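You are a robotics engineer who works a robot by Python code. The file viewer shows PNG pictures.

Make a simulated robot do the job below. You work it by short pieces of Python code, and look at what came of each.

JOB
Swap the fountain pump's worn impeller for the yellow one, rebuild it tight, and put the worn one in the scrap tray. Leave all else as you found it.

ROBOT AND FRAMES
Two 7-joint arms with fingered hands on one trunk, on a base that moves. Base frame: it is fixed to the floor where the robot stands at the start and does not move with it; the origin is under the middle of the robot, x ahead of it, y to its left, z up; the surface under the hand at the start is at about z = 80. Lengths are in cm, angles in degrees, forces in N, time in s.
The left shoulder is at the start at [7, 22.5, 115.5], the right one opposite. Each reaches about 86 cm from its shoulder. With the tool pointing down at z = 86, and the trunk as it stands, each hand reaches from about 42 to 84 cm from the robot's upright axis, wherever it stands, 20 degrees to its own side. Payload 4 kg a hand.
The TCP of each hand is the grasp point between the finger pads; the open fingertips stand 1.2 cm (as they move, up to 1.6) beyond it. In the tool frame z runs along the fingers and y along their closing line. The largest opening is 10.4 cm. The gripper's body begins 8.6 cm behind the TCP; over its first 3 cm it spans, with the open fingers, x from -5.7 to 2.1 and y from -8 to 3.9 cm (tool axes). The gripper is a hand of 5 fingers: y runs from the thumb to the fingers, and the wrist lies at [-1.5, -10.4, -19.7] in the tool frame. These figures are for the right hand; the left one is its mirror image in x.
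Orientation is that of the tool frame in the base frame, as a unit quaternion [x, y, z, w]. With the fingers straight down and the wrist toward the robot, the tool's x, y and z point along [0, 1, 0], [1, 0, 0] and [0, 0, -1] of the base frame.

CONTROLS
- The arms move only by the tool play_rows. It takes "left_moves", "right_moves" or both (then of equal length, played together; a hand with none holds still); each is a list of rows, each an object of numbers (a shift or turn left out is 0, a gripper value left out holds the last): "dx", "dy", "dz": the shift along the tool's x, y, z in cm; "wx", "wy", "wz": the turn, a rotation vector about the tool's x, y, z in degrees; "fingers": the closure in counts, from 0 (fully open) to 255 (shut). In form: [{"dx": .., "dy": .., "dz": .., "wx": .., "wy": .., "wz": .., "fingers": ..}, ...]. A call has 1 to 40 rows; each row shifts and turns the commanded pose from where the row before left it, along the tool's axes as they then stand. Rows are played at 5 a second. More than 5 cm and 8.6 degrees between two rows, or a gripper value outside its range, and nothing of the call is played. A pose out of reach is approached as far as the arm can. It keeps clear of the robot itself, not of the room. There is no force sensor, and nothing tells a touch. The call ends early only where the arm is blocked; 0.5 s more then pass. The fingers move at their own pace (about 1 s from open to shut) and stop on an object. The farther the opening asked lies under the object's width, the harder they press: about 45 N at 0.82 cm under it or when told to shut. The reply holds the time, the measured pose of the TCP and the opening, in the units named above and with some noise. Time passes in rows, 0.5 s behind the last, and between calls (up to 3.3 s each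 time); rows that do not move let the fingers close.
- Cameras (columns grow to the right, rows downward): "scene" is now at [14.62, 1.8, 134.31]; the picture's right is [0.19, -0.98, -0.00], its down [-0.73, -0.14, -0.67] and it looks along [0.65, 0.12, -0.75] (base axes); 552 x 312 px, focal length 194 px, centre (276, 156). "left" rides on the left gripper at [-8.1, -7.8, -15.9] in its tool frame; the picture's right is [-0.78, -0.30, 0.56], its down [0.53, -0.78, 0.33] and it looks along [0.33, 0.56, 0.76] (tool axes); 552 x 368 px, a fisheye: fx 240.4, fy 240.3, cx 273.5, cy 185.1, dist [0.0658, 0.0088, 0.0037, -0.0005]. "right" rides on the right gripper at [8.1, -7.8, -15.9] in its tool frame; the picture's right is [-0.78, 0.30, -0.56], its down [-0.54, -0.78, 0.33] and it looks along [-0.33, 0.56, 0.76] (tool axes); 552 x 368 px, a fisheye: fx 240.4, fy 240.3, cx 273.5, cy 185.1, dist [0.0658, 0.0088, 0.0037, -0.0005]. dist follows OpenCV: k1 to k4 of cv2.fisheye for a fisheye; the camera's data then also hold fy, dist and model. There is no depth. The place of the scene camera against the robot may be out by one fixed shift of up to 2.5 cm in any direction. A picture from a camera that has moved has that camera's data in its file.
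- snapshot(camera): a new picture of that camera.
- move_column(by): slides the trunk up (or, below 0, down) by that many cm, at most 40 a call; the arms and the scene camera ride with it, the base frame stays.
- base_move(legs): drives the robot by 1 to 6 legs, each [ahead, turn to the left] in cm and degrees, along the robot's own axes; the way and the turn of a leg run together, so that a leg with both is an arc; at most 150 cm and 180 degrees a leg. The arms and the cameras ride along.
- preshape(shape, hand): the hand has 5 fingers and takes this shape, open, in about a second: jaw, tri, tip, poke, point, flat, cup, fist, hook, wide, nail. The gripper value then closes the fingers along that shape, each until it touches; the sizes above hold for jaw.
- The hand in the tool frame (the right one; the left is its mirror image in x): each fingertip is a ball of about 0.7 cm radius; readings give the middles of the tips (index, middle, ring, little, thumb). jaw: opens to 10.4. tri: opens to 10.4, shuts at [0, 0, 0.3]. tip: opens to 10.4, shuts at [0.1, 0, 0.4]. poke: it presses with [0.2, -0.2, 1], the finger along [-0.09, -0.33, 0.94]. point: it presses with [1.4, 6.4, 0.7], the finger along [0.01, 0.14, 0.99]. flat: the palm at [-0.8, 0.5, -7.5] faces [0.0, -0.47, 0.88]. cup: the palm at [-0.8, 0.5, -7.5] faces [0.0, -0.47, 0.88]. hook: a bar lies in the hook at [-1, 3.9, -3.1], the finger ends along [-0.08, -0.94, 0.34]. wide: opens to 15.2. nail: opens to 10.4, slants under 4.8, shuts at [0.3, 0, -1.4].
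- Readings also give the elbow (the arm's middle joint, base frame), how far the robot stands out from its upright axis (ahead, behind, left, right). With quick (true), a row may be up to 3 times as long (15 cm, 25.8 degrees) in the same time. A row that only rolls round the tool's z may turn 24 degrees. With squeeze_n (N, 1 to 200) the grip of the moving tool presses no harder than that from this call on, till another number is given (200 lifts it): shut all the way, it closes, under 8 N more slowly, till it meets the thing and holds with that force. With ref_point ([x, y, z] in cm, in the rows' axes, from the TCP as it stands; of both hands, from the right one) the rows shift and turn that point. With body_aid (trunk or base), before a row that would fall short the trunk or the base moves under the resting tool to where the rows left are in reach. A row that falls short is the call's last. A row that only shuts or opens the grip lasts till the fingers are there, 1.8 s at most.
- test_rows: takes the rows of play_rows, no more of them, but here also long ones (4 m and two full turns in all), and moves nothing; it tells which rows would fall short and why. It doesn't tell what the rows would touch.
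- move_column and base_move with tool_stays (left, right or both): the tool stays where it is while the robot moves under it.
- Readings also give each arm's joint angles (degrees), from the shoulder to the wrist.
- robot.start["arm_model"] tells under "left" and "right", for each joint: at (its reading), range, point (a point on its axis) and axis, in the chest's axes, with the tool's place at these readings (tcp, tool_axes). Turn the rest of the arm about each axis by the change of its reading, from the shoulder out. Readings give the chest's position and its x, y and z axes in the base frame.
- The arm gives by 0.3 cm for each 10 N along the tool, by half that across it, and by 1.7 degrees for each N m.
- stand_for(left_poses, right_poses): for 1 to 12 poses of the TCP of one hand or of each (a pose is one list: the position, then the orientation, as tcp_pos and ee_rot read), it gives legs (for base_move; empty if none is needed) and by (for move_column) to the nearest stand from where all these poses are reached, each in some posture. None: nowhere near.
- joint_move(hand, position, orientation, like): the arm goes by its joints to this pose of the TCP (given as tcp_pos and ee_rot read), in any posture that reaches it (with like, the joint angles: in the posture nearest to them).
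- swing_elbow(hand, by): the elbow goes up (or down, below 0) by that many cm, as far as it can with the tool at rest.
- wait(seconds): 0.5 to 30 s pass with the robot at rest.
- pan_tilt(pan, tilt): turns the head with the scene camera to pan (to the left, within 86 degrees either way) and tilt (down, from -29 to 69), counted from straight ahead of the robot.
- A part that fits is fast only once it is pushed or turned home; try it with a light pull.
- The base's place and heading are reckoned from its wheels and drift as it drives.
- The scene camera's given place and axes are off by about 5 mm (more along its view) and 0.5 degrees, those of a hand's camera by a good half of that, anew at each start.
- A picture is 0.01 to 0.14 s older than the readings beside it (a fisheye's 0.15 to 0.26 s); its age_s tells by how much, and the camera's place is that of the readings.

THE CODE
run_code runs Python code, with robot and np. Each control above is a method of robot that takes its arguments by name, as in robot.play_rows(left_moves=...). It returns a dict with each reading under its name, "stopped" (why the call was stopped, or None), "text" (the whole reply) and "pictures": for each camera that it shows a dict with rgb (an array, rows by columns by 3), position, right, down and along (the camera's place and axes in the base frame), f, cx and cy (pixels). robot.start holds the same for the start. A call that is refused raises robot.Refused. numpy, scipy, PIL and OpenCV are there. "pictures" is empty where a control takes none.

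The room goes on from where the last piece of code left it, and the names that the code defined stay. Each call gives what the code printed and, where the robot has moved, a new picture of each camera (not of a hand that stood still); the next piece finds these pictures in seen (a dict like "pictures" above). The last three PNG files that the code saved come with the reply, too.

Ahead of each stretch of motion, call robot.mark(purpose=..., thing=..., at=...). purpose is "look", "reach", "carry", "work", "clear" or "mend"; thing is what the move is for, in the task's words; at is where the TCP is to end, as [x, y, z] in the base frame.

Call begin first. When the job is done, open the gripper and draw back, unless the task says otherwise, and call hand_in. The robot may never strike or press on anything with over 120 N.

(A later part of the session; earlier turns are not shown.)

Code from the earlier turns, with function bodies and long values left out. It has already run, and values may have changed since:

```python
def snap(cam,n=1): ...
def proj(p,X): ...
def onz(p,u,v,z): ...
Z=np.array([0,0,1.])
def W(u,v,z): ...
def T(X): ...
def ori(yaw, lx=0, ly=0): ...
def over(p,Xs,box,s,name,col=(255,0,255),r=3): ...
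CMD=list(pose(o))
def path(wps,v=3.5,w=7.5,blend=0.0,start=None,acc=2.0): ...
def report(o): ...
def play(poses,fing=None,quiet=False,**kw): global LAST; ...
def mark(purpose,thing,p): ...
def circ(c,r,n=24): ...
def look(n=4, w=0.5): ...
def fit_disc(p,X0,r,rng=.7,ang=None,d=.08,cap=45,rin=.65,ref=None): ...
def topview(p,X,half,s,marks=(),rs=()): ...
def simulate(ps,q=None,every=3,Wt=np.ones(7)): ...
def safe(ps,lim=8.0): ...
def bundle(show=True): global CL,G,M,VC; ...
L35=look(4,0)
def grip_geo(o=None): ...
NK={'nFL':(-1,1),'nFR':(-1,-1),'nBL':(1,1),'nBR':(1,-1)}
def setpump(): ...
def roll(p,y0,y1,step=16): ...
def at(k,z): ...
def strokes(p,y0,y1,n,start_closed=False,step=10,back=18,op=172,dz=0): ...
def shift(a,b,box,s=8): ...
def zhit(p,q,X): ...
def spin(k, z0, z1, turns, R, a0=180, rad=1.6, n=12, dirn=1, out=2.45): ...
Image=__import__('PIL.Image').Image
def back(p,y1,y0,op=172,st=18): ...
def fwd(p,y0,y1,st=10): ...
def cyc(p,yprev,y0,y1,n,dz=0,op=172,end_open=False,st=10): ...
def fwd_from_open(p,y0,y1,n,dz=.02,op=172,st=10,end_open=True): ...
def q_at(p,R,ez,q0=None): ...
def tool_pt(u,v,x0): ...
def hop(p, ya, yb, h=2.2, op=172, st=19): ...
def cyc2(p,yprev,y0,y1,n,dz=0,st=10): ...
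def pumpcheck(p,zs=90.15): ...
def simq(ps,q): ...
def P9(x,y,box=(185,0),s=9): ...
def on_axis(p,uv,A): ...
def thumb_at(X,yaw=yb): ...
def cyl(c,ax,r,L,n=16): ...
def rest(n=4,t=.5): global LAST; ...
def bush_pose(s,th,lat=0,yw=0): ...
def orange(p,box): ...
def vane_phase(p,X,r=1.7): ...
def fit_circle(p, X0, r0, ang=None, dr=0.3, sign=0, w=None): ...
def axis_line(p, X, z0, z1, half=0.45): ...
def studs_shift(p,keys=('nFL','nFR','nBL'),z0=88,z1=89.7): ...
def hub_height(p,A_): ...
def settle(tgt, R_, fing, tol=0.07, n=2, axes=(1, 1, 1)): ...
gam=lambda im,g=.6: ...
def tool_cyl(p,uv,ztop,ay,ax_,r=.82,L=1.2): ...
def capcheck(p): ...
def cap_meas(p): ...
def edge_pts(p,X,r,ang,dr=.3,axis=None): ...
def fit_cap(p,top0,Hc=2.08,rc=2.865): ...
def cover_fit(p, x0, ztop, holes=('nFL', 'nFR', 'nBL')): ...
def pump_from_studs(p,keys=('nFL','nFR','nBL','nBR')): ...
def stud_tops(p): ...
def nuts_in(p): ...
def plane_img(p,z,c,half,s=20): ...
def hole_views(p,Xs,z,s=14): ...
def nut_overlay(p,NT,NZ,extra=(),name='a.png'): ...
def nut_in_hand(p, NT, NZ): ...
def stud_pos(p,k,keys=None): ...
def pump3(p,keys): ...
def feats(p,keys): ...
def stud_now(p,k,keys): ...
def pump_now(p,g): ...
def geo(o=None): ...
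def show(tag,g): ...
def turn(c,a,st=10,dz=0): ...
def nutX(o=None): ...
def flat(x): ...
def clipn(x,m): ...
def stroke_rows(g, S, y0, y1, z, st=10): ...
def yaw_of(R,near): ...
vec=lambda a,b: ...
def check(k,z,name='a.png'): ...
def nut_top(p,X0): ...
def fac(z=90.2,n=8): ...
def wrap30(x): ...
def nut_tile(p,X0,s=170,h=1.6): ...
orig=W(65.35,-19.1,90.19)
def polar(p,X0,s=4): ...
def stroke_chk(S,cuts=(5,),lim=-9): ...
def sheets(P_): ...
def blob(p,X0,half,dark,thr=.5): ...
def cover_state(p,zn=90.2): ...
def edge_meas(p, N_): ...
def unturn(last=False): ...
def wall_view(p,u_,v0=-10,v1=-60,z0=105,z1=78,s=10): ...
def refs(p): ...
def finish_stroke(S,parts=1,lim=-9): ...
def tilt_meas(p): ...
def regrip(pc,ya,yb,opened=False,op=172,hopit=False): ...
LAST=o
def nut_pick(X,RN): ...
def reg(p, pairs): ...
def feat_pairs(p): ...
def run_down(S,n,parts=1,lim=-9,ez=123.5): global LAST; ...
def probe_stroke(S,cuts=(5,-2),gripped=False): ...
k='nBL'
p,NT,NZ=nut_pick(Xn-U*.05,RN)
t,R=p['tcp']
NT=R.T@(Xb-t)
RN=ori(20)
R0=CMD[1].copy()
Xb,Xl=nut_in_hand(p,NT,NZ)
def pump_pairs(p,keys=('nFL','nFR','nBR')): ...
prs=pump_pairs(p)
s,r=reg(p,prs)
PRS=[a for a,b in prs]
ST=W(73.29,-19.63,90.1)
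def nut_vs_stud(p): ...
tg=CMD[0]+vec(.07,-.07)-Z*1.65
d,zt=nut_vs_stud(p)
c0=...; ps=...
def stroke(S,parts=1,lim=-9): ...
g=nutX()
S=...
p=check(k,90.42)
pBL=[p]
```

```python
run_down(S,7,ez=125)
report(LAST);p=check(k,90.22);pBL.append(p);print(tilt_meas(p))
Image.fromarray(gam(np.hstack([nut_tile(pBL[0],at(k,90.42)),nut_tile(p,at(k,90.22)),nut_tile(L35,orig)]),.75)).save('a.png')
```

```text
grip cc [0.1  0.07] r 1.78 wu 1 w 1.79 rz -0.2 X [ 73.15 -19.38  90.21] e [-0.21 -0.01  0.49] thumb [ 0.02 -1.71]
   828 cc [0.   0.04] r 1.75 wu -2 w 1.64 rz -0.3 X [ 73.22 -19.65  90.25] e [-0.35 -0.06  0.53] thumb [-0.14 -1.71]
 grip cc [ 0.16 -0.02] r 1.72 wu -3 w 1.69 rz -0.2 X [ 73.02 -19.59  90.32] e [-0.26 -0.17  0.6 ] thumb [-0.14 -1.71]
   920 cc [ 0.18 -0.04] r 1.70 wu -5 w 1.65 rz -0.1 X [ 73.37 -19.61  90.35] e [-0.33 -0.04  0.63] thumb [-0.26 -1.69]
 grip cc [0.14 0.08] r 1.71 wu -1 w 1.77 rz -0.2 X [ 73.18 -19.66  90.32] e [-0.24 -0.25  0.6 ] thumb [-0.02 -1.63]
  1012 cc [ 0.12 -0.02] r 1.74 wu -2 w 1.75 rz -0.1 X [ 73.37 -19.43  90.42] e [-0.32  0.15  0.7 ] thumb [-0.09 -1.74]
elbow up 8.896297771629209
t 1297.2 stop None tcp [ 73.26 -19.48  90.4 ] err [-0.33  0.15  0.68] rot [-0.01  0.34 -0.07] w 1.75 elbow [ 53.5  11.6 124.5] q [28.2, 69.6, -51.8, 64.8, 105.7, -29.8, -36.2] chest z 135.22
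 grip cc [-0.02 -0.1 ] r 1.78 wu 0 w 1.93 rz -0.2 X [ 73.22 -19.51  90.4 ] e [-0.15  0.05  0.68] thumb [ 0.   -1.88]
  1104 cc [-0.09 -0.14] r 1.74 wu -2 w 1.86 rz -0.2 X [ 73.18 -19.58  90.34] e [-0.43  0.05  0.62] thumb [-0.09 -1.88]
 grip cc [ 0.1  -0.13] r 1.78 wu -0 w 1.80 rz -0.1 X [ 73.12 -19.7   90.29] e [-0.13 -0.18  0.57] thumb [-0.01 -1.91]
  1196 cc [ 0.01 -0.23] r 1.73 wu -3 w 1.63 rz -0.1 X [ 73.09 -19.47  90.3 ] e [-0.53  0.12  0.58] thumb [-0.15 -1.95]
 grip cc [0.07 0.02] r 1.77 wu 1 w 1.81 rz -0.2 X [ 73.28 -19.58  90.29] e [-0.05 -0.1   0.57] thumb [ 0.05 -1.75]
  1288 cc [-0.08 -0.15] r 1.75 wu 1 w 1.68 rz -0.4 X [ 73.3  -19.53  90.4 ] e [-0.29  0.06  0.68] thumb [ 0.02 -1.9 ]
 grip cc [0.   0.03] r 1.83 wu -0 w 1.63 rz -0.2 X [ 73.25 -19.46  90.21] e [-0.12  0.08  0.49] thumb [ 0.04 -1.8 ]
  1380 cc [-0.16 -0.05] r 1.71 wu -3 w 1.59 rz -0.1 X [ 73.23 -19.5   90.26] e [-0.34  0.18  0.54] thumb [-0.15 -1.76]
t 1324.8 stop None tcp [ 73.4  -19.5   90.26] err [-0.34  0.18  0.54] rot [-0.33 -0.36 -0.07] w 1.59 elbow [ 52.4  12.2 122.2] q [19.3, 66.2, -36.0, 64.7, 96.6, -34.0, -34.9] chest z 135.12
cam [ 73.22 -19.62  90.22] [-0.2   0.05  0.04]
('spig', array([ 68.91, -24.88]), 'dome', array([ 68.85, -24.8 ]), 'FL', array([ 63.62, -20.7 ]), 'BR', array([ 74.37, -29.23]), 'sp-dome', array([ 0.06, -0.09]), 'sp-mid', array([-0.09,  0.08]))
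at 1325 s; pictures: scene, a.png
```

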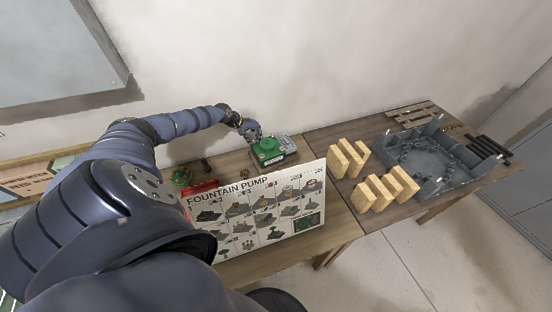

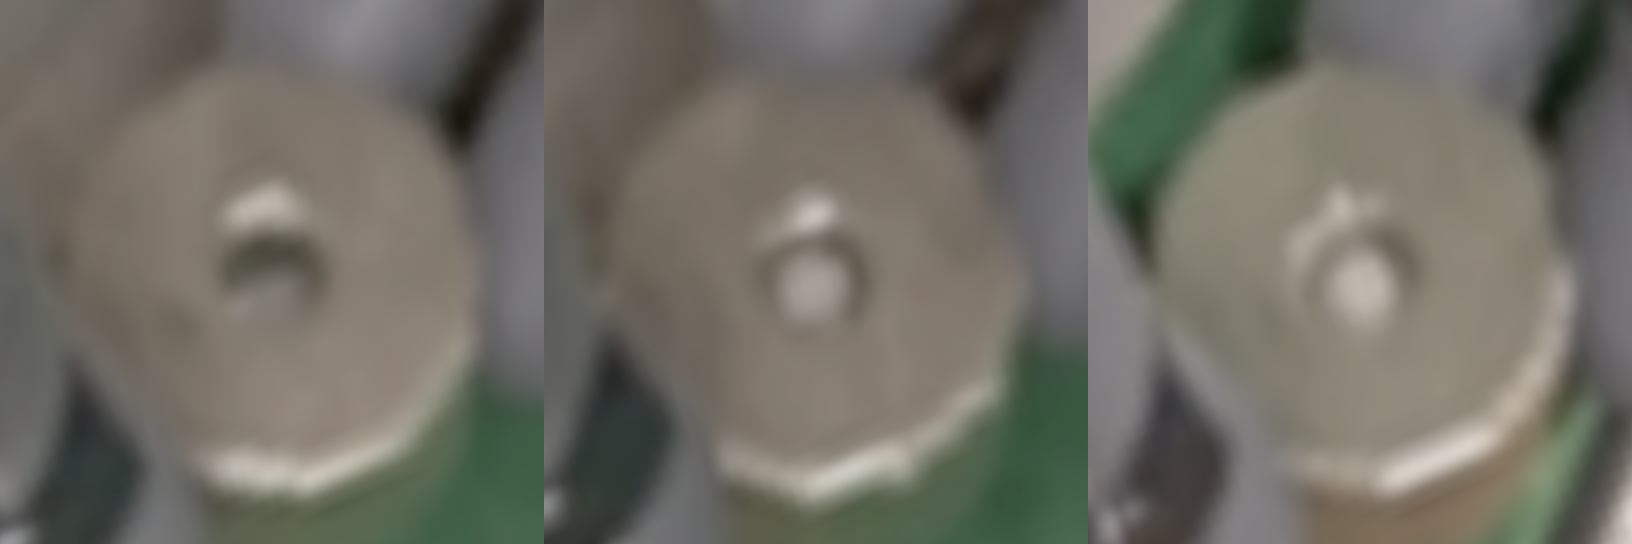

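```python
S['zc']=89.52
def elbow_ok(S,ez):
    global LAST
    mc=simulate(roll(CMD[0],S['yaw'],S['y0'],18),every=0)[1];print('clr',round(mc,1))
    if mc<9.3: o=robot.swing_elbow(hand='left',by=float(max(ez-LAST['left_elbow'][2],1)));LAST=o;report(o)
sq_=[]
for i in range(2):
    elbow_ok(S,125.5);o_,ok=probe_stroke(S,(-3,-2) if i else (-2,));sq_+=o_
    if not ok: break
sheets(sq_);print(tilt_meas(sq_[-1]));report(LAST)
```

```text
clr 10.7
 grip cc [0.03 0.07] r 1.70 wu -0 w 1.66 rz 0.0 X [ 73.13 -19.52  90.29] e [-0.26  0.01  0.77] thumb [ 0.01 -1.63]
  1458 yaw -58 cc [-0.2  -0.24] r 1.66 wu -2 w 1.59 rz -0.1 X [ 73.15 -19.59  90.18] e [-0.18 -0.04  0.66] thumb [-0.1  -1.89]
  1472 yaw -72 cc [-0.2  -0.24] r 1.66 wu -2 w 1.58 rz -0.3 X [ 73.19 -19.56  90.21] e [-0.22 -0.04  0.69] thumb [-0.1  -1.89]
clr 8.7
t 1335.0 stop None tcp [ 73.41 -19.68  90.22] err [-0.27 -0.    0.7 ] rot [-0.22 -0.12 -0.18] w 1.45 elbow [ 53.8  11.  125.2] q [33.5, 70.5, -60.5, 64.2, 111.4, -27.3, -39.0] chest z 135.28
 grip cc [-0.07  0.  ] r 1.56 wu 0 w 1.44 rz -0.1 X [ 73.21 -19.7   89.9 ] e [-0.29 -0.04  0.38] thumb [ 0.01 -1.55]
  1541 yaw -49 cc [-0.13 -0.1 ] r 1.53 wu -4 w 1.15 rz 0.0 X [ 73.24 -19.59  90.17] e [-0.33  0.11  0.65] thumb [-0.2  -1.63]
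  1550 yaw -58 cc [-0.13 -0.07] r 1.51 wu -4 w 1.15 rz 0.1 X [ 73.29 -19.57  90.18] e [-0.33  0.16  0.66] thumb [-0.17 -1.58]
  1564 yaw -72 cc [-0.25 -0.1 ] r 1.48 wu -2 w 1.17 rz -0.1 X [ 73.24 -19.64  90.07] e [-0.32  0.11  0.55] thumb [-0.17 -1.58]
RESISTS
('spig', array([ 68.86, -24.83]), 'dome', array([ 68.81, -24.75]), 'FL', array([ 63.72, -20.55]), 'BR', array([ 74.16, -29.17]), 'sp-dome', array([ 0.04, -0.08]), 'sp-mid', array([-0.08,  0.03]))
t 1343.3 stop None tcp [ 73.5  -19.66  90.07] err [-0.32  0.11  0.55] rot [ 0.12 -0.11 -0.07] w 1.17 elbow [ 53.3  11.6 124.5] q [28.4, 68.9, -51.8, 64.0, 105.1, -29.7, -36.5] chest z 135.25
at 1343 s; pictures: scene, left, a.png, b.png
```

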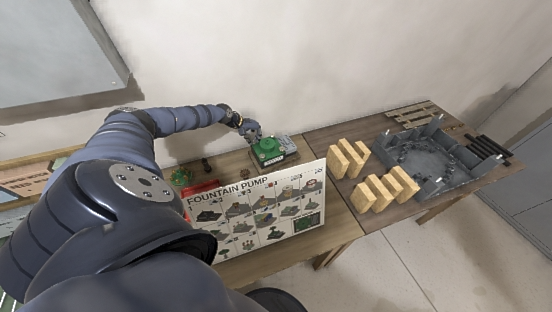

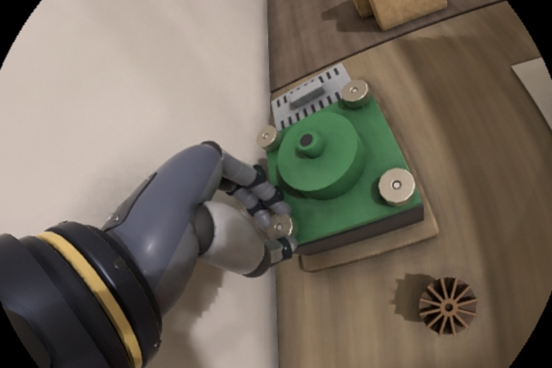

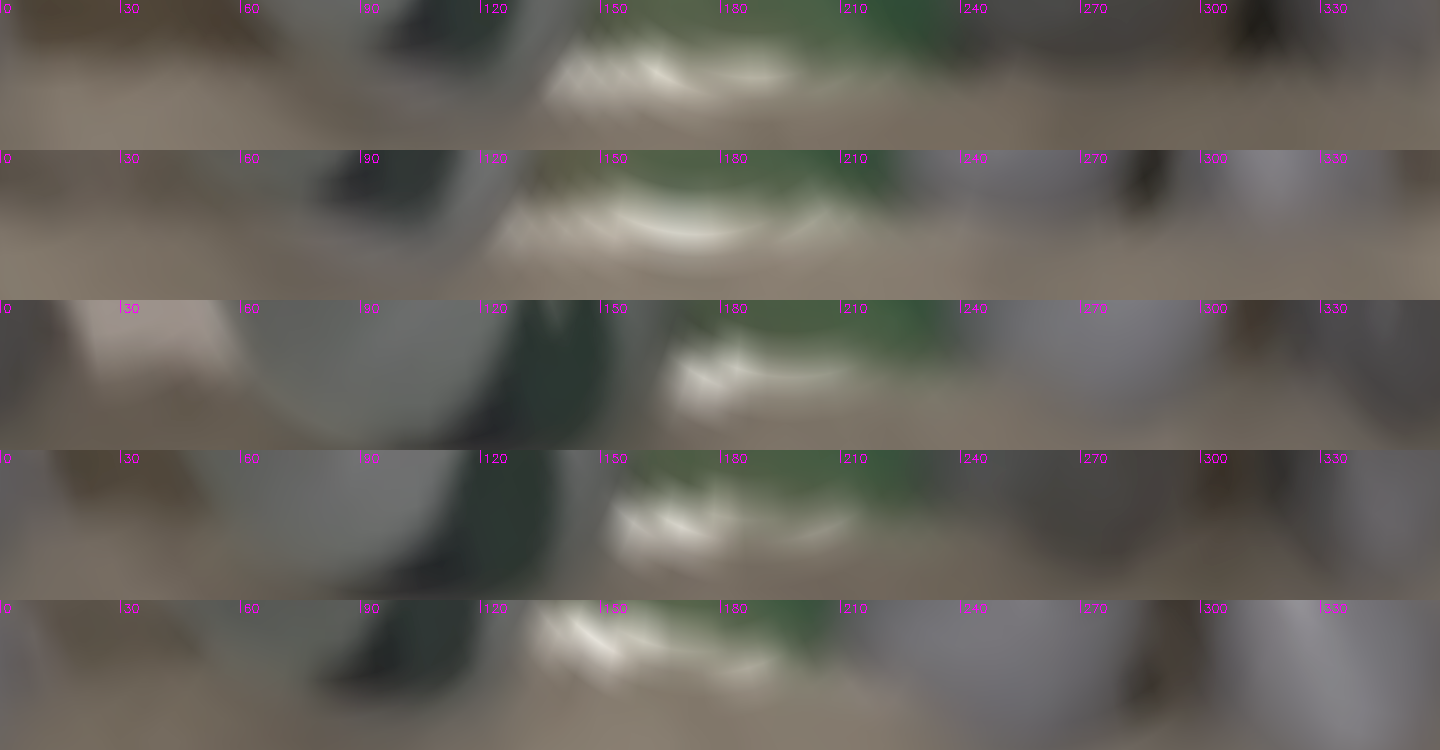

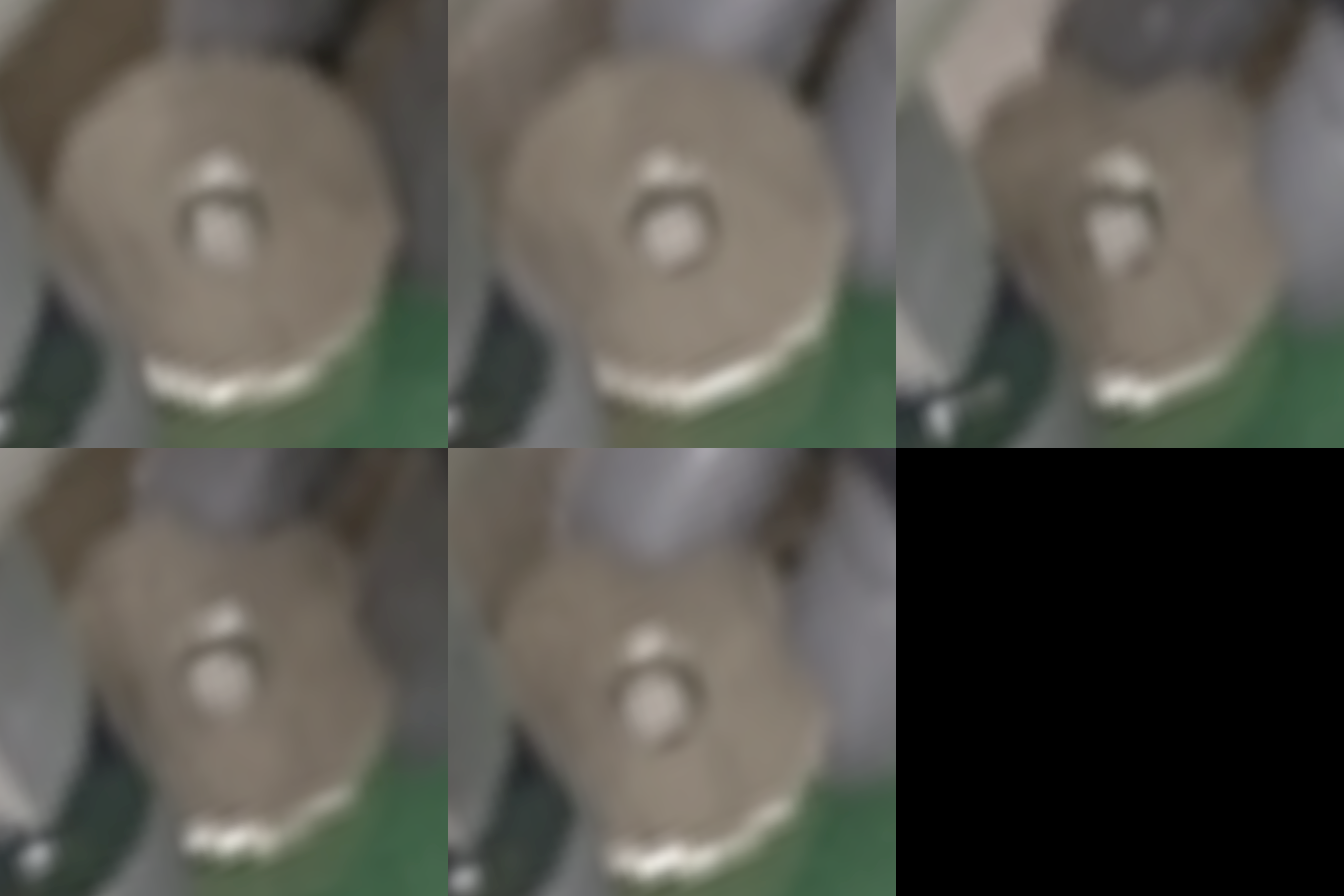

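```python
S['zc']=89.68
elbow_ok(S,125.5);sq_,ok=probe_stroke(S,(-4,-3,-2))
if sq_: sheets(sq_);print(tilt_meas(sq_[-1]))
report(LAST)
```

```text
clr 14.1
 grip cc [0.18 0.03] r 1.72 wu 1 w 1.72 rz -0.2 X [ 73.23 -19.63  90.17] e [-0.18 -0.14  0.49] thumb [ 0.04 -1.69]
  1624 yaw -40 cc [ 0.43 -0.12] r 1.66 wu -11 w 1.27 rz -0.5 X [ 73.28 -19.75  90.23] e [-0.46 -0.4   0.55] thumb [-0.45 -1.53]
  1633 yaw -49 cc [ 0.52 -0.17] r 1.67 wu -11 w 1.26 rz 0.0 X [ 73.33 -19.7   90.22] e [-0.53 -0.39  0.54] thumb [-0.45 -1.53]
  1642 yaw -58 cc [ 0.54 -0.13] r 1.63 wu -13 w 1.31 rz -0.3 X [ 73.17 -19.77  90.19] e [-0.83 -0.37  0.51] thumb [-0.51 -1.38]
RESISTS
('spig', array([ 68.81, -24.89]), 'dome', array([ 68.76, -24.83]), 'FL', array([ 63.64, -20.69]), 'BR', array([ 74.13, -29.23]), 'sp-dome', array([ 0.05, -0.06]), 'sp-mid', array([-0.07,  0.06]))
t 1350.7 stop None tcp [ 72.77 -20.17  90.19] err [-0.83 -0.37  0.51] rot [-0.07  0.45 -0.27] w 1.31 elbow [ 53.3  12.3 124.7] q [26.6, 70.7, -52.4, 71.6, 79.5, -25.2, 1.5] chest z 135.21
at 1351 s; pictures: scene, left, a.png, b.png
```

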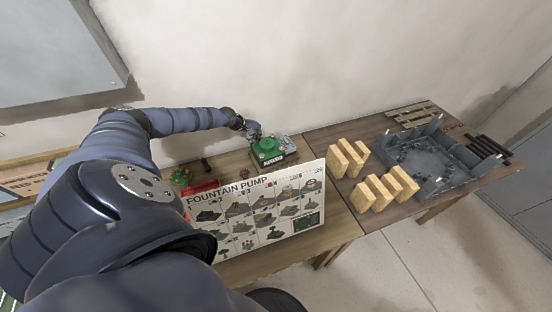

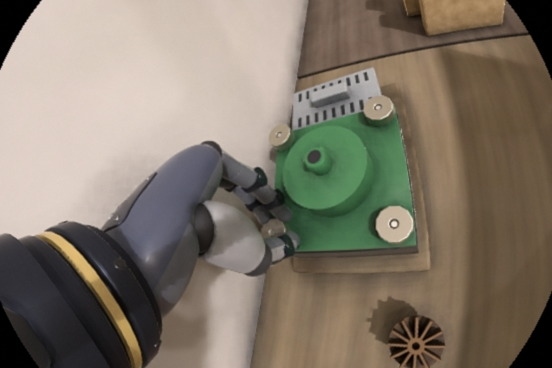

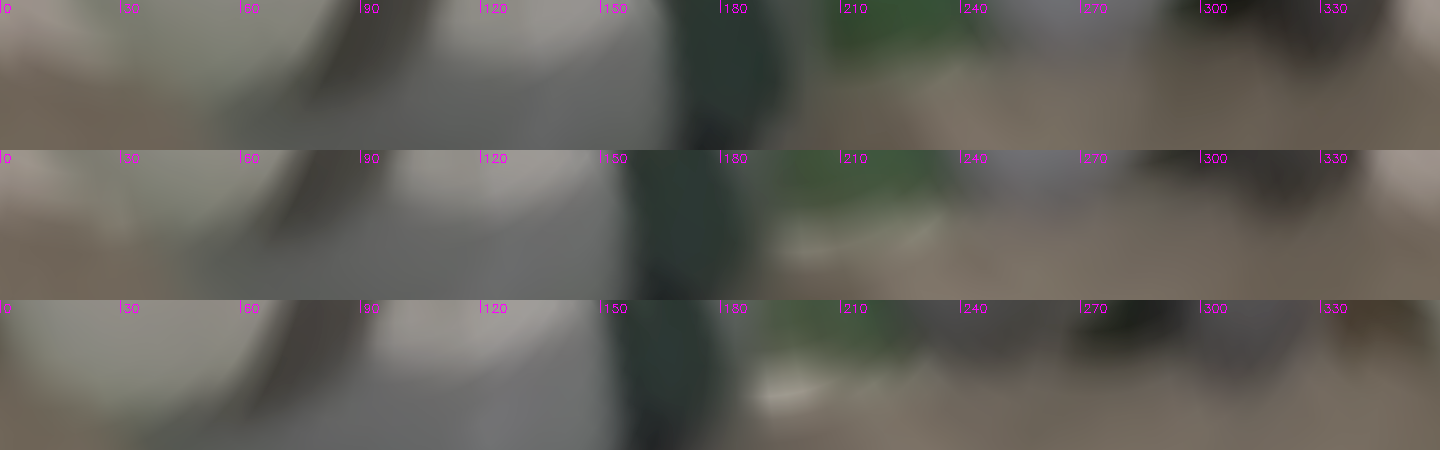

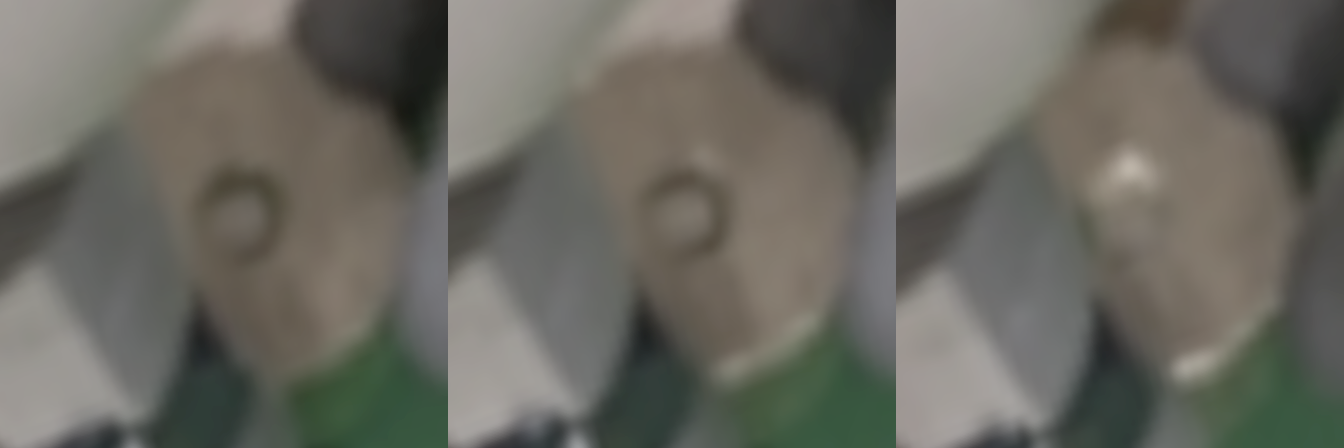

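```python
PP=np.array([68.93,-24.93,6.3]);setpump();k='nFL';print({kk:T(M[kk]) for kk in NK})
c0=CMD[0]+vec(-.35,-.2);R0=CMD[1].copy()
tg=at(k,89.6)+vec(.25,.1)
ps=[(c0,R0)]*2+path([(c0+Z*3.2,R0),(W(68.5,-18.3,93.2),ori(-75)),(tg+Z*3.2,ori(-88)),(tg+Z*1.7,ori(-88))],v=2.5,blend=.7,start=(c0,R0))
q1,mc=simulate(ps,every=2)
print(simulate(path([(tg,ori(-88)),(tg,ori(-183))],start=ps[-1]),q1,every=4))
```

```text
{'nFL': array([ 63.62, -20.68,  90.19]), 'nFR': array([ 64.68, -30.24,  90.19]), 'nBL': array([ 73.18, -19.62,  90.19]), 'nBR': array([ 74.24, -29.18,  90.19])}
[ 73.3 -20.   89.7] e 0.01 clr 19.0 elbow [ 53.  12. 124.] [ 27.  70. -53.  70.  79. -25.   1.]
[ 73.3 -20.   90.8] e 0.02 clr 19.6 elbow [ 53.  12. 125.] [ 27.  71. -52.  72.  78. -26.   3.]
[ 71.3 -19.3  93. ] e 0.0 clr 21.5 elbow [ 54.  14. 127.] [ 25.  76. -52.  78.  87. -26.  -7.]
[ 67.5 -18.9  93.1] e 0.0 clr 21.7 elbow [ 53.  15. 128.] [ 21.  79. -50.  83. 101. -26. -28.]
[ 64.  -20.5  92.3] e 0.0 clr 20.5 elbow [ 53.  14. 127.] [ 21.  76. -49.  85. 103. -28. -37.]
[ 63.9 -20.6  91.3] e 0.02 clr 20.0 elbow [ 53.  14. 126.] [ 21.  75. -50.  83. 103. -28. -39.]
[ 63.9 -20.6  89.7] e 0.0 clr 19.1 elbow [ 53.  14. 125.] [ 20.  73. -50.  81. 104. -27. -41.]
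[ 63.9 -20.6  89.6] e 0.0 clr 16.9 elbow [ 53.  11. 122.] [ 25.  65. -43.  66. 115. -53. -80.]
[ 63.9 -20.6  89.6] e 0.0 clr 15.5 elbow [ 53.   5. 120.] [  37.   56.  -47.   49.  110.  -78. -107.]
[ 63.9 -20.6  89.6] e 0.0 clr 15.4 elbow [ 52.  -2. 121.] [  49.   46.  -54.   32.  100.  -95. -133.]
[ 63.9 -20.6  89.6] e 0.0 clr 15.5 elbow [ 51.  -5. 121.] [  53.   43.  -58.   26.   96.  -99. -144.]
(array([  53.22,   42.66,  -57.68,   26.04,   95.62,  -98.84, -143.83]), np.float64(15.374739120969071))
at 1351 s; pictures: none, as the robot has not moved
```

```python
mark('reach','front-left nut, to snug it',at(k,90.1))
play(safe(ps,7.5),[172]*len(ps))
p=rest(5);t,R=p['tcp'];Xn,sc=fit_disc(p,at(k,90.19),1.25,rng=.6);print('nut',T(Xn),sc,'tcp',T(t),'d',T(Xn-t),feats(p,['worn']))
Image.fromarray(gam(over(p,circ(Xn,1.25,24),(225,165,335,275),8,None,r=2),.75)).save('a.png')
```

```text
t 1353.3 stop None tcp [ 63.69 -20.7   91.92] err [-0.18 -0.12  0.62] rot [-0.02 -0.23 -0.21] w 3.39 elbow [ 53.6  14.4 127.3] q [22.7, 76.4, -52.0, 85.3, 102.2, -27.5, -36.6] chest z 134.99
nut [ 63.81 -20.91  90.19] 7.352868265096153 tcp [ 63.7  -20.7   91.92] d [ 0.11 -0.21 -1.73] {'worn': array([ 61.58, -12.02])}
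at 1354 s; pictures: scene, left, a.png
```

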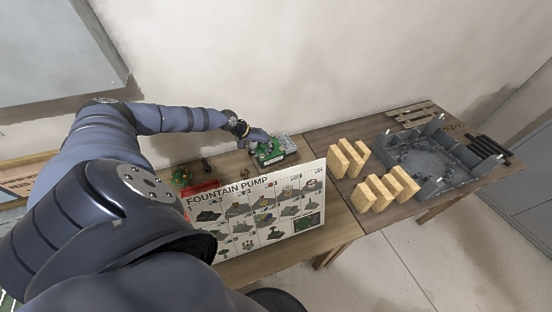

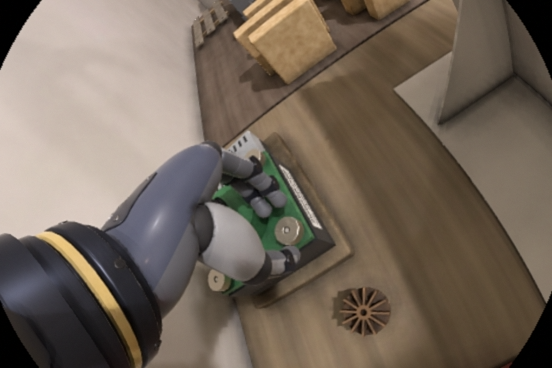

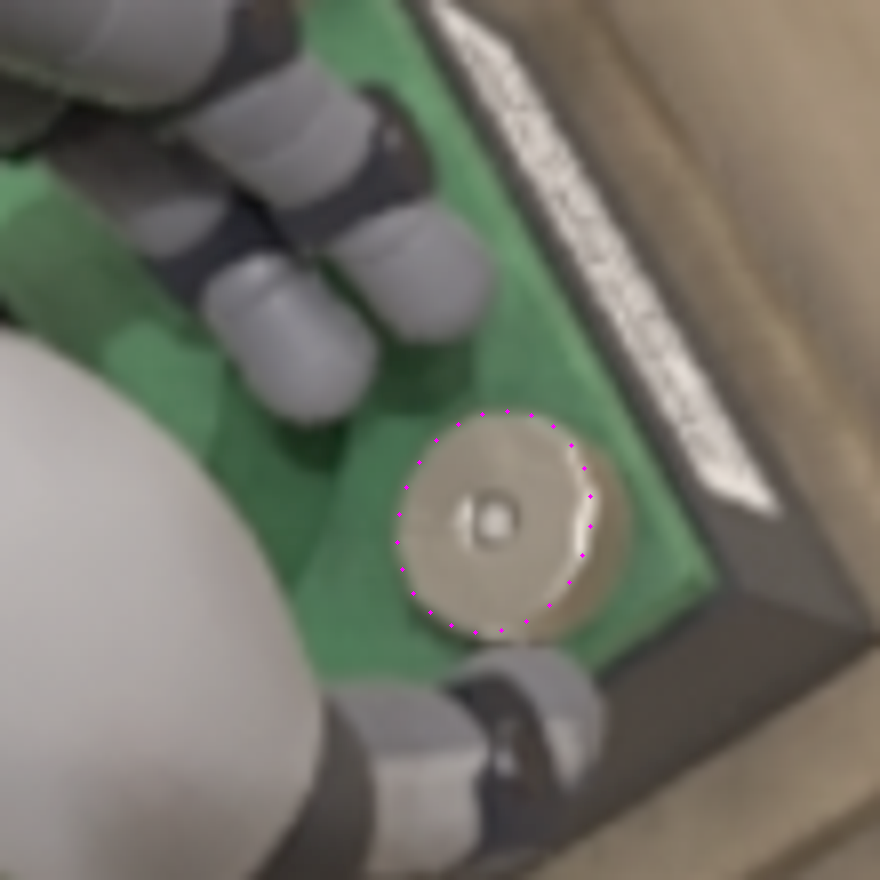

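```python
c=CMD[0]+vec(.12,-.15);c[2]=89.62
ps=path([(c,ori(-88))],v=.8);play(safe(ps,7.5)+[ps[-1]]*2,[172]*(len(ps)+1)+[255],squeeze_n=8);g=nutX();show('grip',g)
mark('work','snug the front-left nut',at(k,90.1))
S=dict(y0=-88,y1=-183,yaw=-88,zc=89.62,e0=flat(g['e']),e1=flat(g['e'])+vec(.05,.15),N=g['N'].copy(),home=g['N'].copy(),sum=0.)
snap('left',2);p=look(6,0);p['N']=flat(g['N'])+Z*90.17;sq_=[p]
g['d']*=.7;S['left']=safe(stroke_rows(g,S,-88,-183,89.62),7.5)
def steps(S,ns,out):
    for n_ in ns:
        ps=S['left'][:n_];S['left']=S['left'][n_:];play(ps,255,quiet=True);g=nutX();y=yaw_of(CMD[1],S['y0']);S['sum']+=S['yaw']-y;S['yaw']=y;show('  %4.0f yaw %.0f'%(S['sum'],y),g)
        snap('left',2);p=look(6,0);p['N']=flat(g['N'])+Z*90.17;out.append(p)
        if g['r']<1.5 or g['wu']<-10: print('RESISTS');break
if g['r']>1.55 and abs(g['d'][0])<.35: steps(S,(2,2,1),sq_)
sheets(sq_)
```

```text
t 1356.4 stop None tcp [ 63.74 -20.83  90.27] err [-0.25 -0.11  0.65] rot [-0.02 -0.23 -0.1 ] w 1.7 elbow [ 53.2  13.8 125.9] q [22.2, 73.9, -51.8, 82.4, 102.9, -27.2, -39.0] chest z 134.99
grip cc [-0.08 -0.1 ] r 1.78 wu 3 w 1.70 rz -0.1 X [ 63.65 -20.73  90.27] e [-0.25 -0.11  0.65] thumb [ 0.08 -1.88]
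    14 yaw -102 cc [-0.08 -0.06] r 1.75 wu -2 w 1.64 rz -0.1 X [ 63.82 -20.85  90.28] e [-0.08 -0.14  0.66] thumb [-0.24 -1.8 ]
    33 yaw -121 cc [-0.19 -0.08] r 1.72 wu -3 w 1.54 rz -0.2 X [ 63.68 -20.74  90.31] e [-0.13 -0.05  0.69] thumb [-0.24 -1.8 ]
    43 yaw -131 cc [-0.12 -0.07] r 1.74 wu -5 w 1.48 rz 0.3 X [ 63.71 -20.62  90.18] e [-0.13  0.14  0.56] thumb [-0.24 -1.8 ]
at 1359 s; pictures: scene, left, a.png, b.png
```

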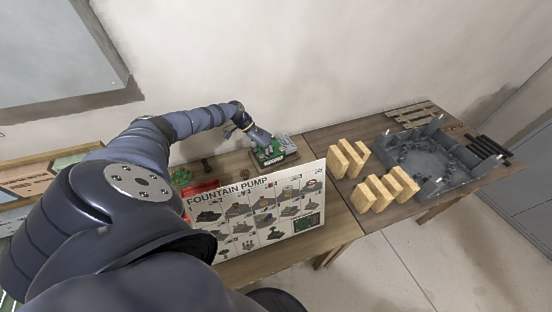

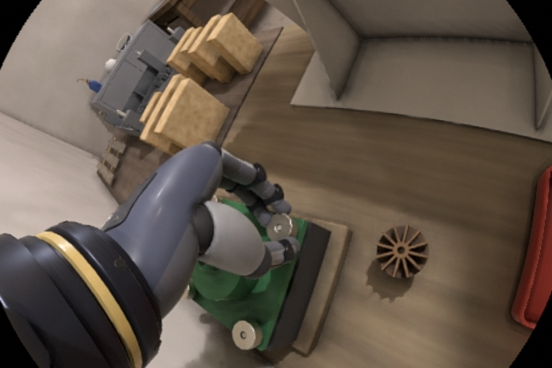

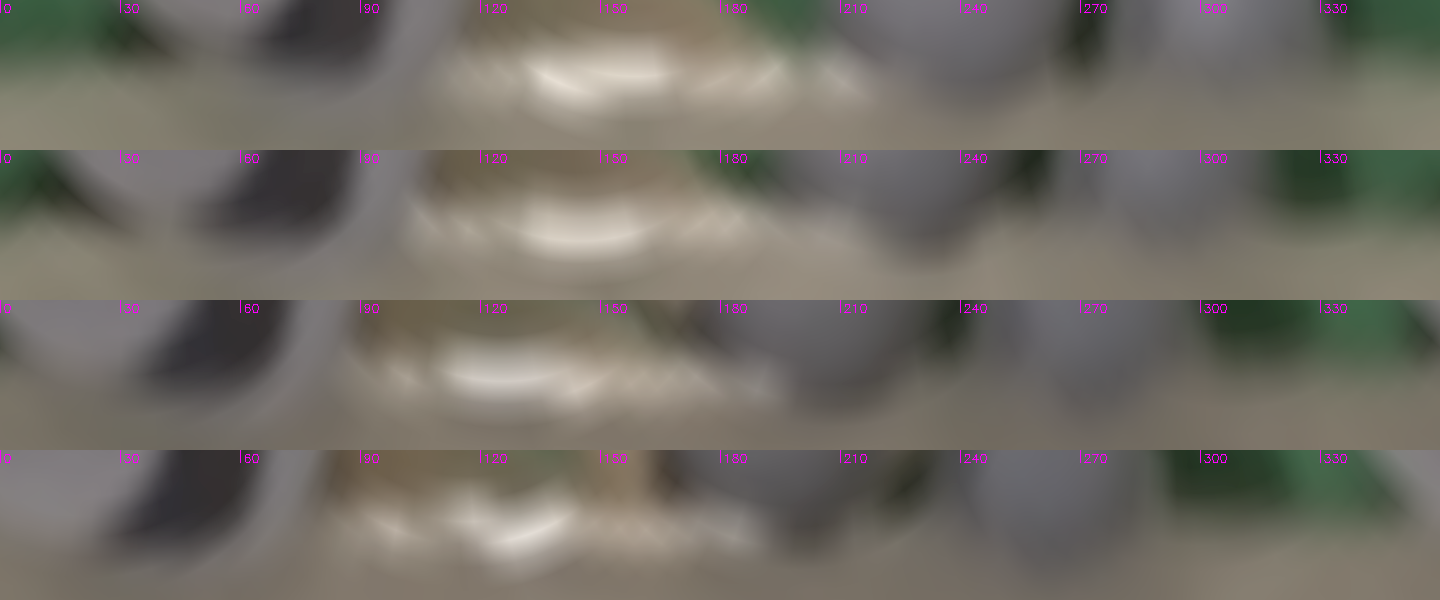

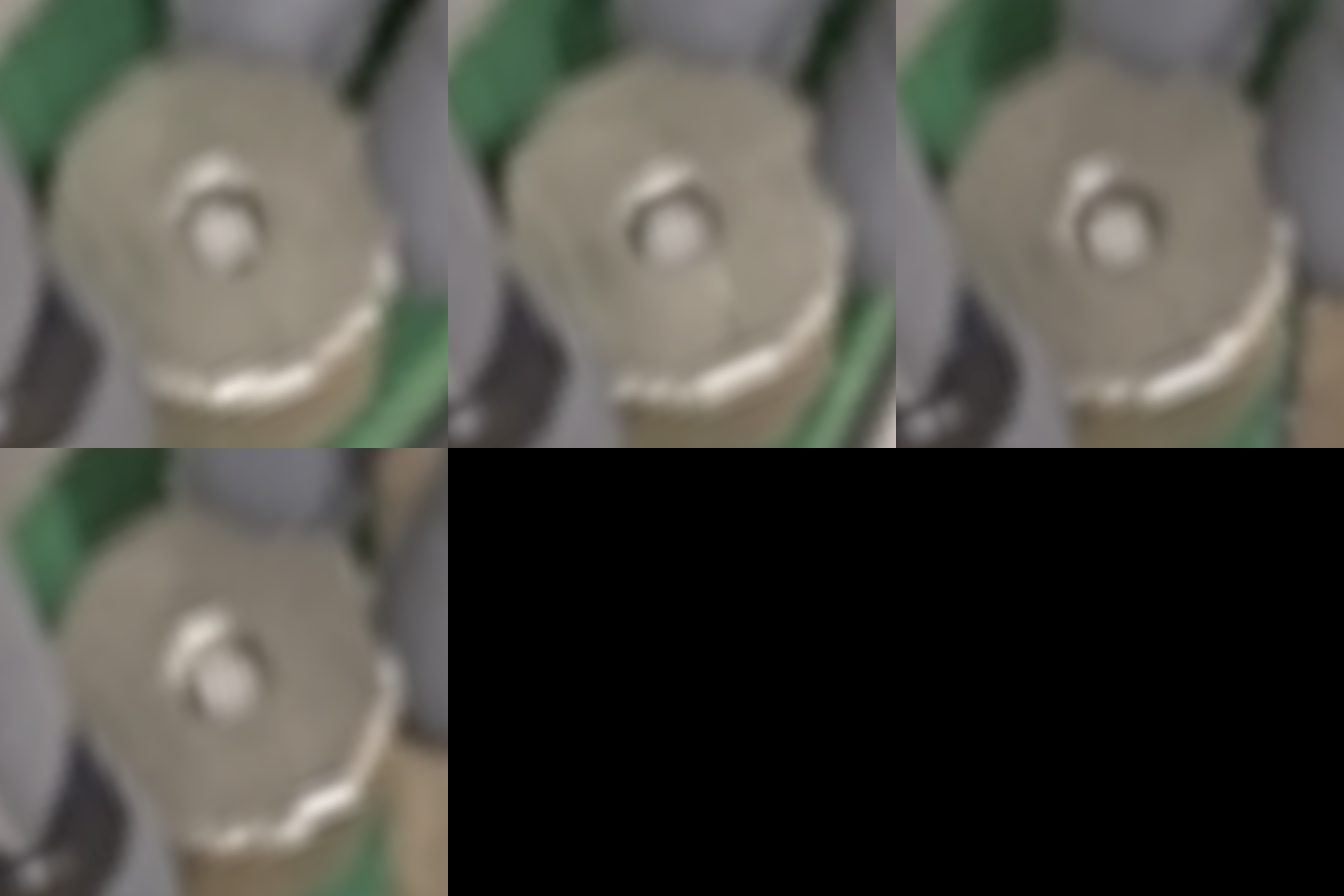

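```python
sq_=sq_[-1:];steps(S,(2,2,2),sq_);sheets(sq_);report(LAST)
```

```text
62 yaw -150 cc [-0.27 -0.09] r 1.69 wu 2 w 1.61 rz 0.1 X [ 63.63 -20.82  90.21] e [-0.14 -0.14  0.59] thumb [ 0.08 -1.74]
    81 yaw -169 cc [-0.27 -0.13] r 1.73 wu -3 w 1.49 rz 0.2 X [ 63.72 -20.67  90.29] e [-0.11  0.02  0.67] thumb [-0.2  -1.86]
    95 yaw -183 cc [-0.24 -0.1 ] r 1.70 wu 7 w 1.49 rz -0.3 X [ 63.75 -21.01  90.37] e [-0.06 -0.23  0.75] thumb [ 0.41 -1.67]
t 1361.5 stop None tcp [ 63.64 -21.24  90.37] err [-0.06 -0.23  0.75] rot [-0.16  0.02 -0.27] w 1.49 elbow [ 51.9  -4.2 121.2] q [52.7, 43.5, -56.3, 29.4, 95.2, -99.1, -141.6] chest z 135.37
at 1361 s; pictures: scene, left, a.png, b.png
```

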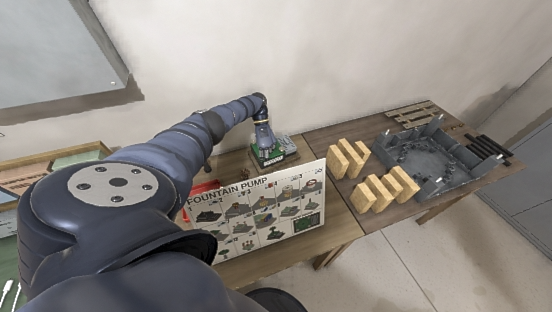

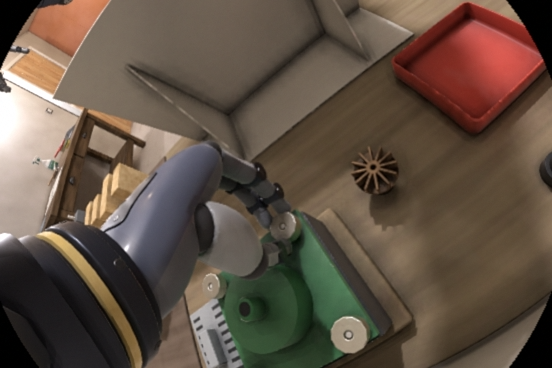

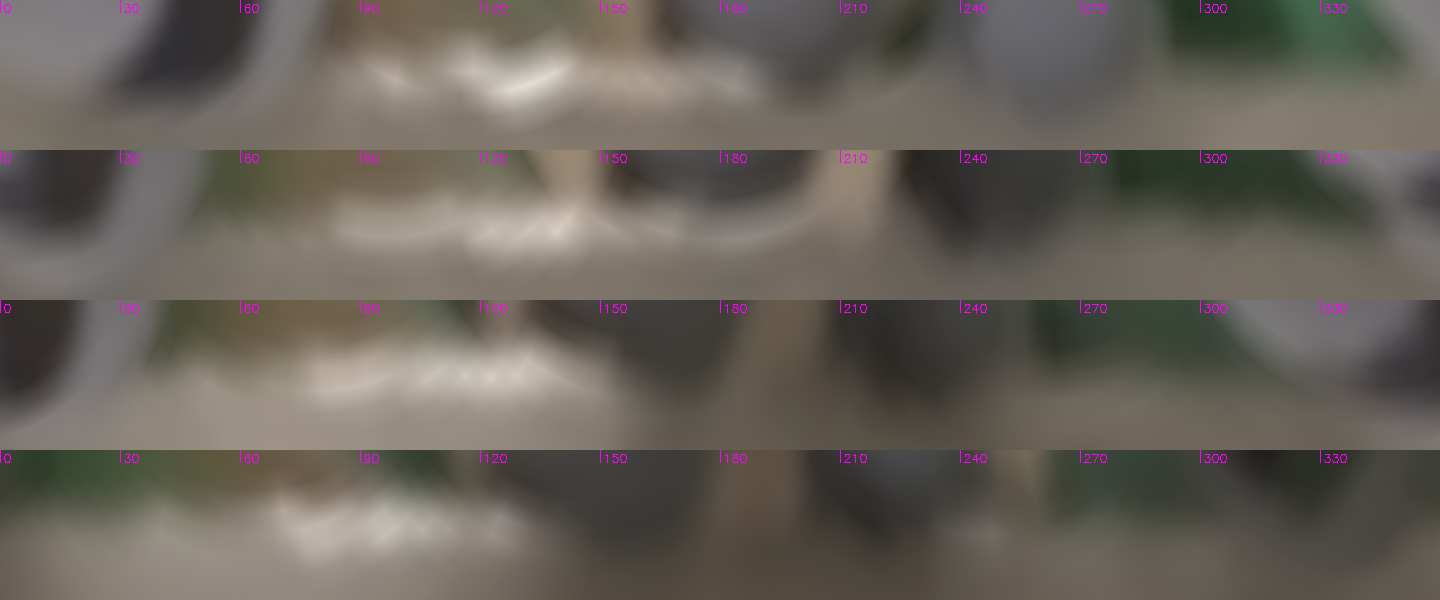

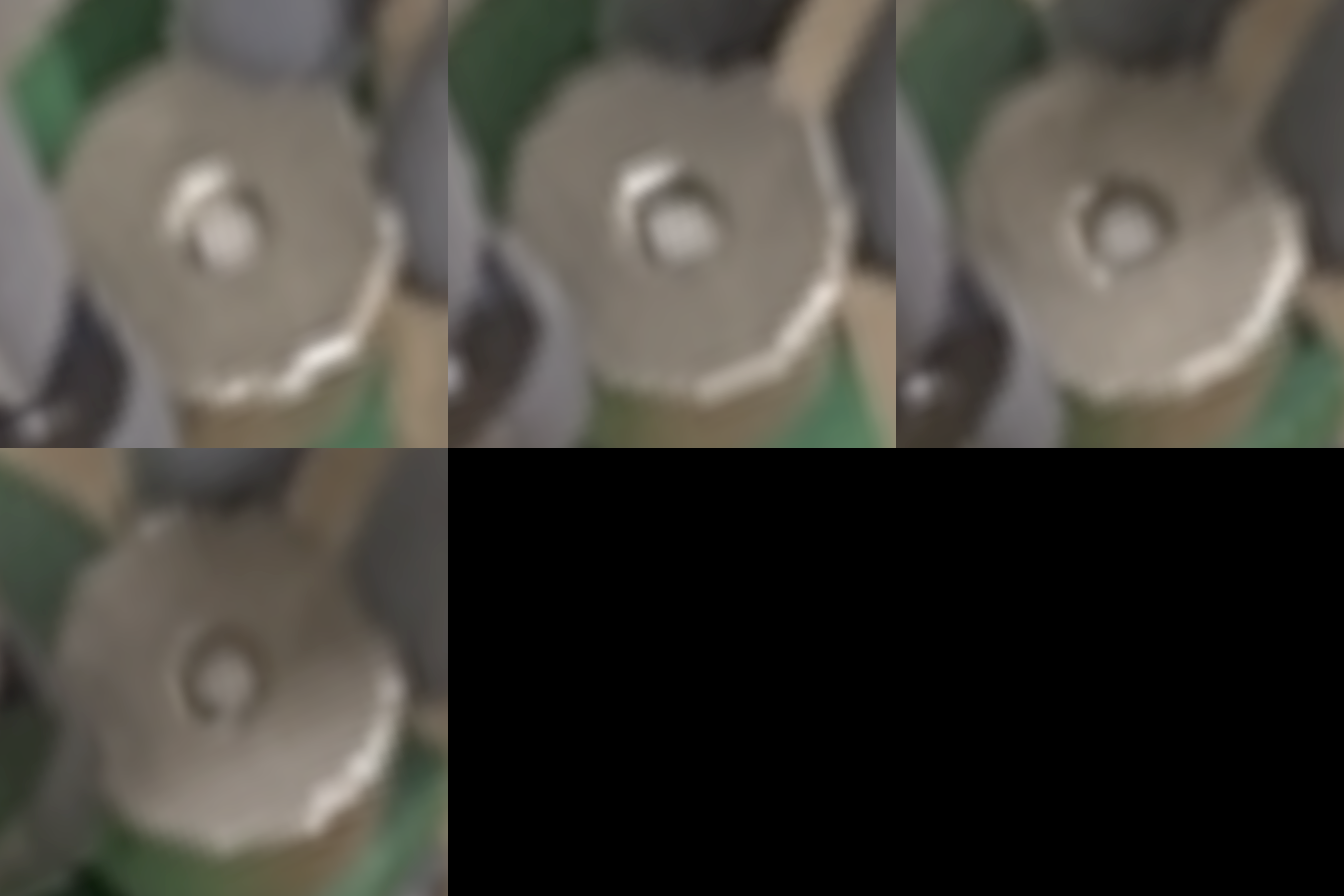

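```python
print(tilt_meas(sq_[-1]),edge_meas(sq_[-1],cover_state(sq_[-1],90.15)[0]))
S['N']=W(63.72,-20.78,90);S['e0']=vec(-.2,-.15);S['zc']=89.5
Cs=flat(S['N']-S['e0'])+Z*S['zc'];ps,f=regrip(Cs,-183,-88);play(safe(ps,7.5),f,quiet=True,squeeze_n=8);S['yaw']=-88;g=nutX();show('grip',g)
snap('left',2);p=look(6,0);p['N']=flat(g['N'])+Z*90.17;sq_=[p]
g['d']*=.7;S['e1']=vec(-.12,0);S['left']=safe(stroke_rows(g,S,-88,-183,S['zc']),7.5)
if g['r']>1.55 and abs(g['d'][0])<.35: steps(S,(2,2,1),sq_)
sheets(sq_)
```

```text
('spig', array([ 68.93, -25.04]), 'dome', array([ 69.  , -24.94]), 'FL', array([ 63.66, -20.87]), 'BR', array([ 73.9 , -29.23]), 'sp-dome', array([-0.08, -0.1 ]), 'sp-mid', array([0.15, 0.01])) (np.float64(5.5), np.float64(-10.64), np.float64(-11.74), np.float64(1.1))
grip cc [ 0.05 -0.04] r 1.77 wu -0 w 1.83 rz 0.1 X [ 63.8  -20.73  90.18] e [-0.17 -0.15  0.68] thumb [ 0.05 -1.81]
   109 yaw -102 cc [ 0.05 -0.02] r 1.75 wu -5 w 1.84 rz 0.0 X [ 63.78 -20.74  90.19] e [-0.17 -0.08  0.69] thumb [-0.24 -1.74]
   128 yaw -121 cc [-0.06 -0.09] r 1.68 wu -2 w 1.84 rz -0.3 X [ 63.78 -20.82  90.16] e [-0.09 -0.21  0.66] thumb [-0.14 -1.77]
   138 yaw -131 cc [ 0.03 -0.04] r 1.68 wu -3 w 1.75 rz 0.3 X [ 63.82 -20.91  90.21] e [-0.07 -0.17  0.71] thumb [-0.17 -1.7 ]
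at 1368 s; pictures: scene, left, a.png, b.png
```

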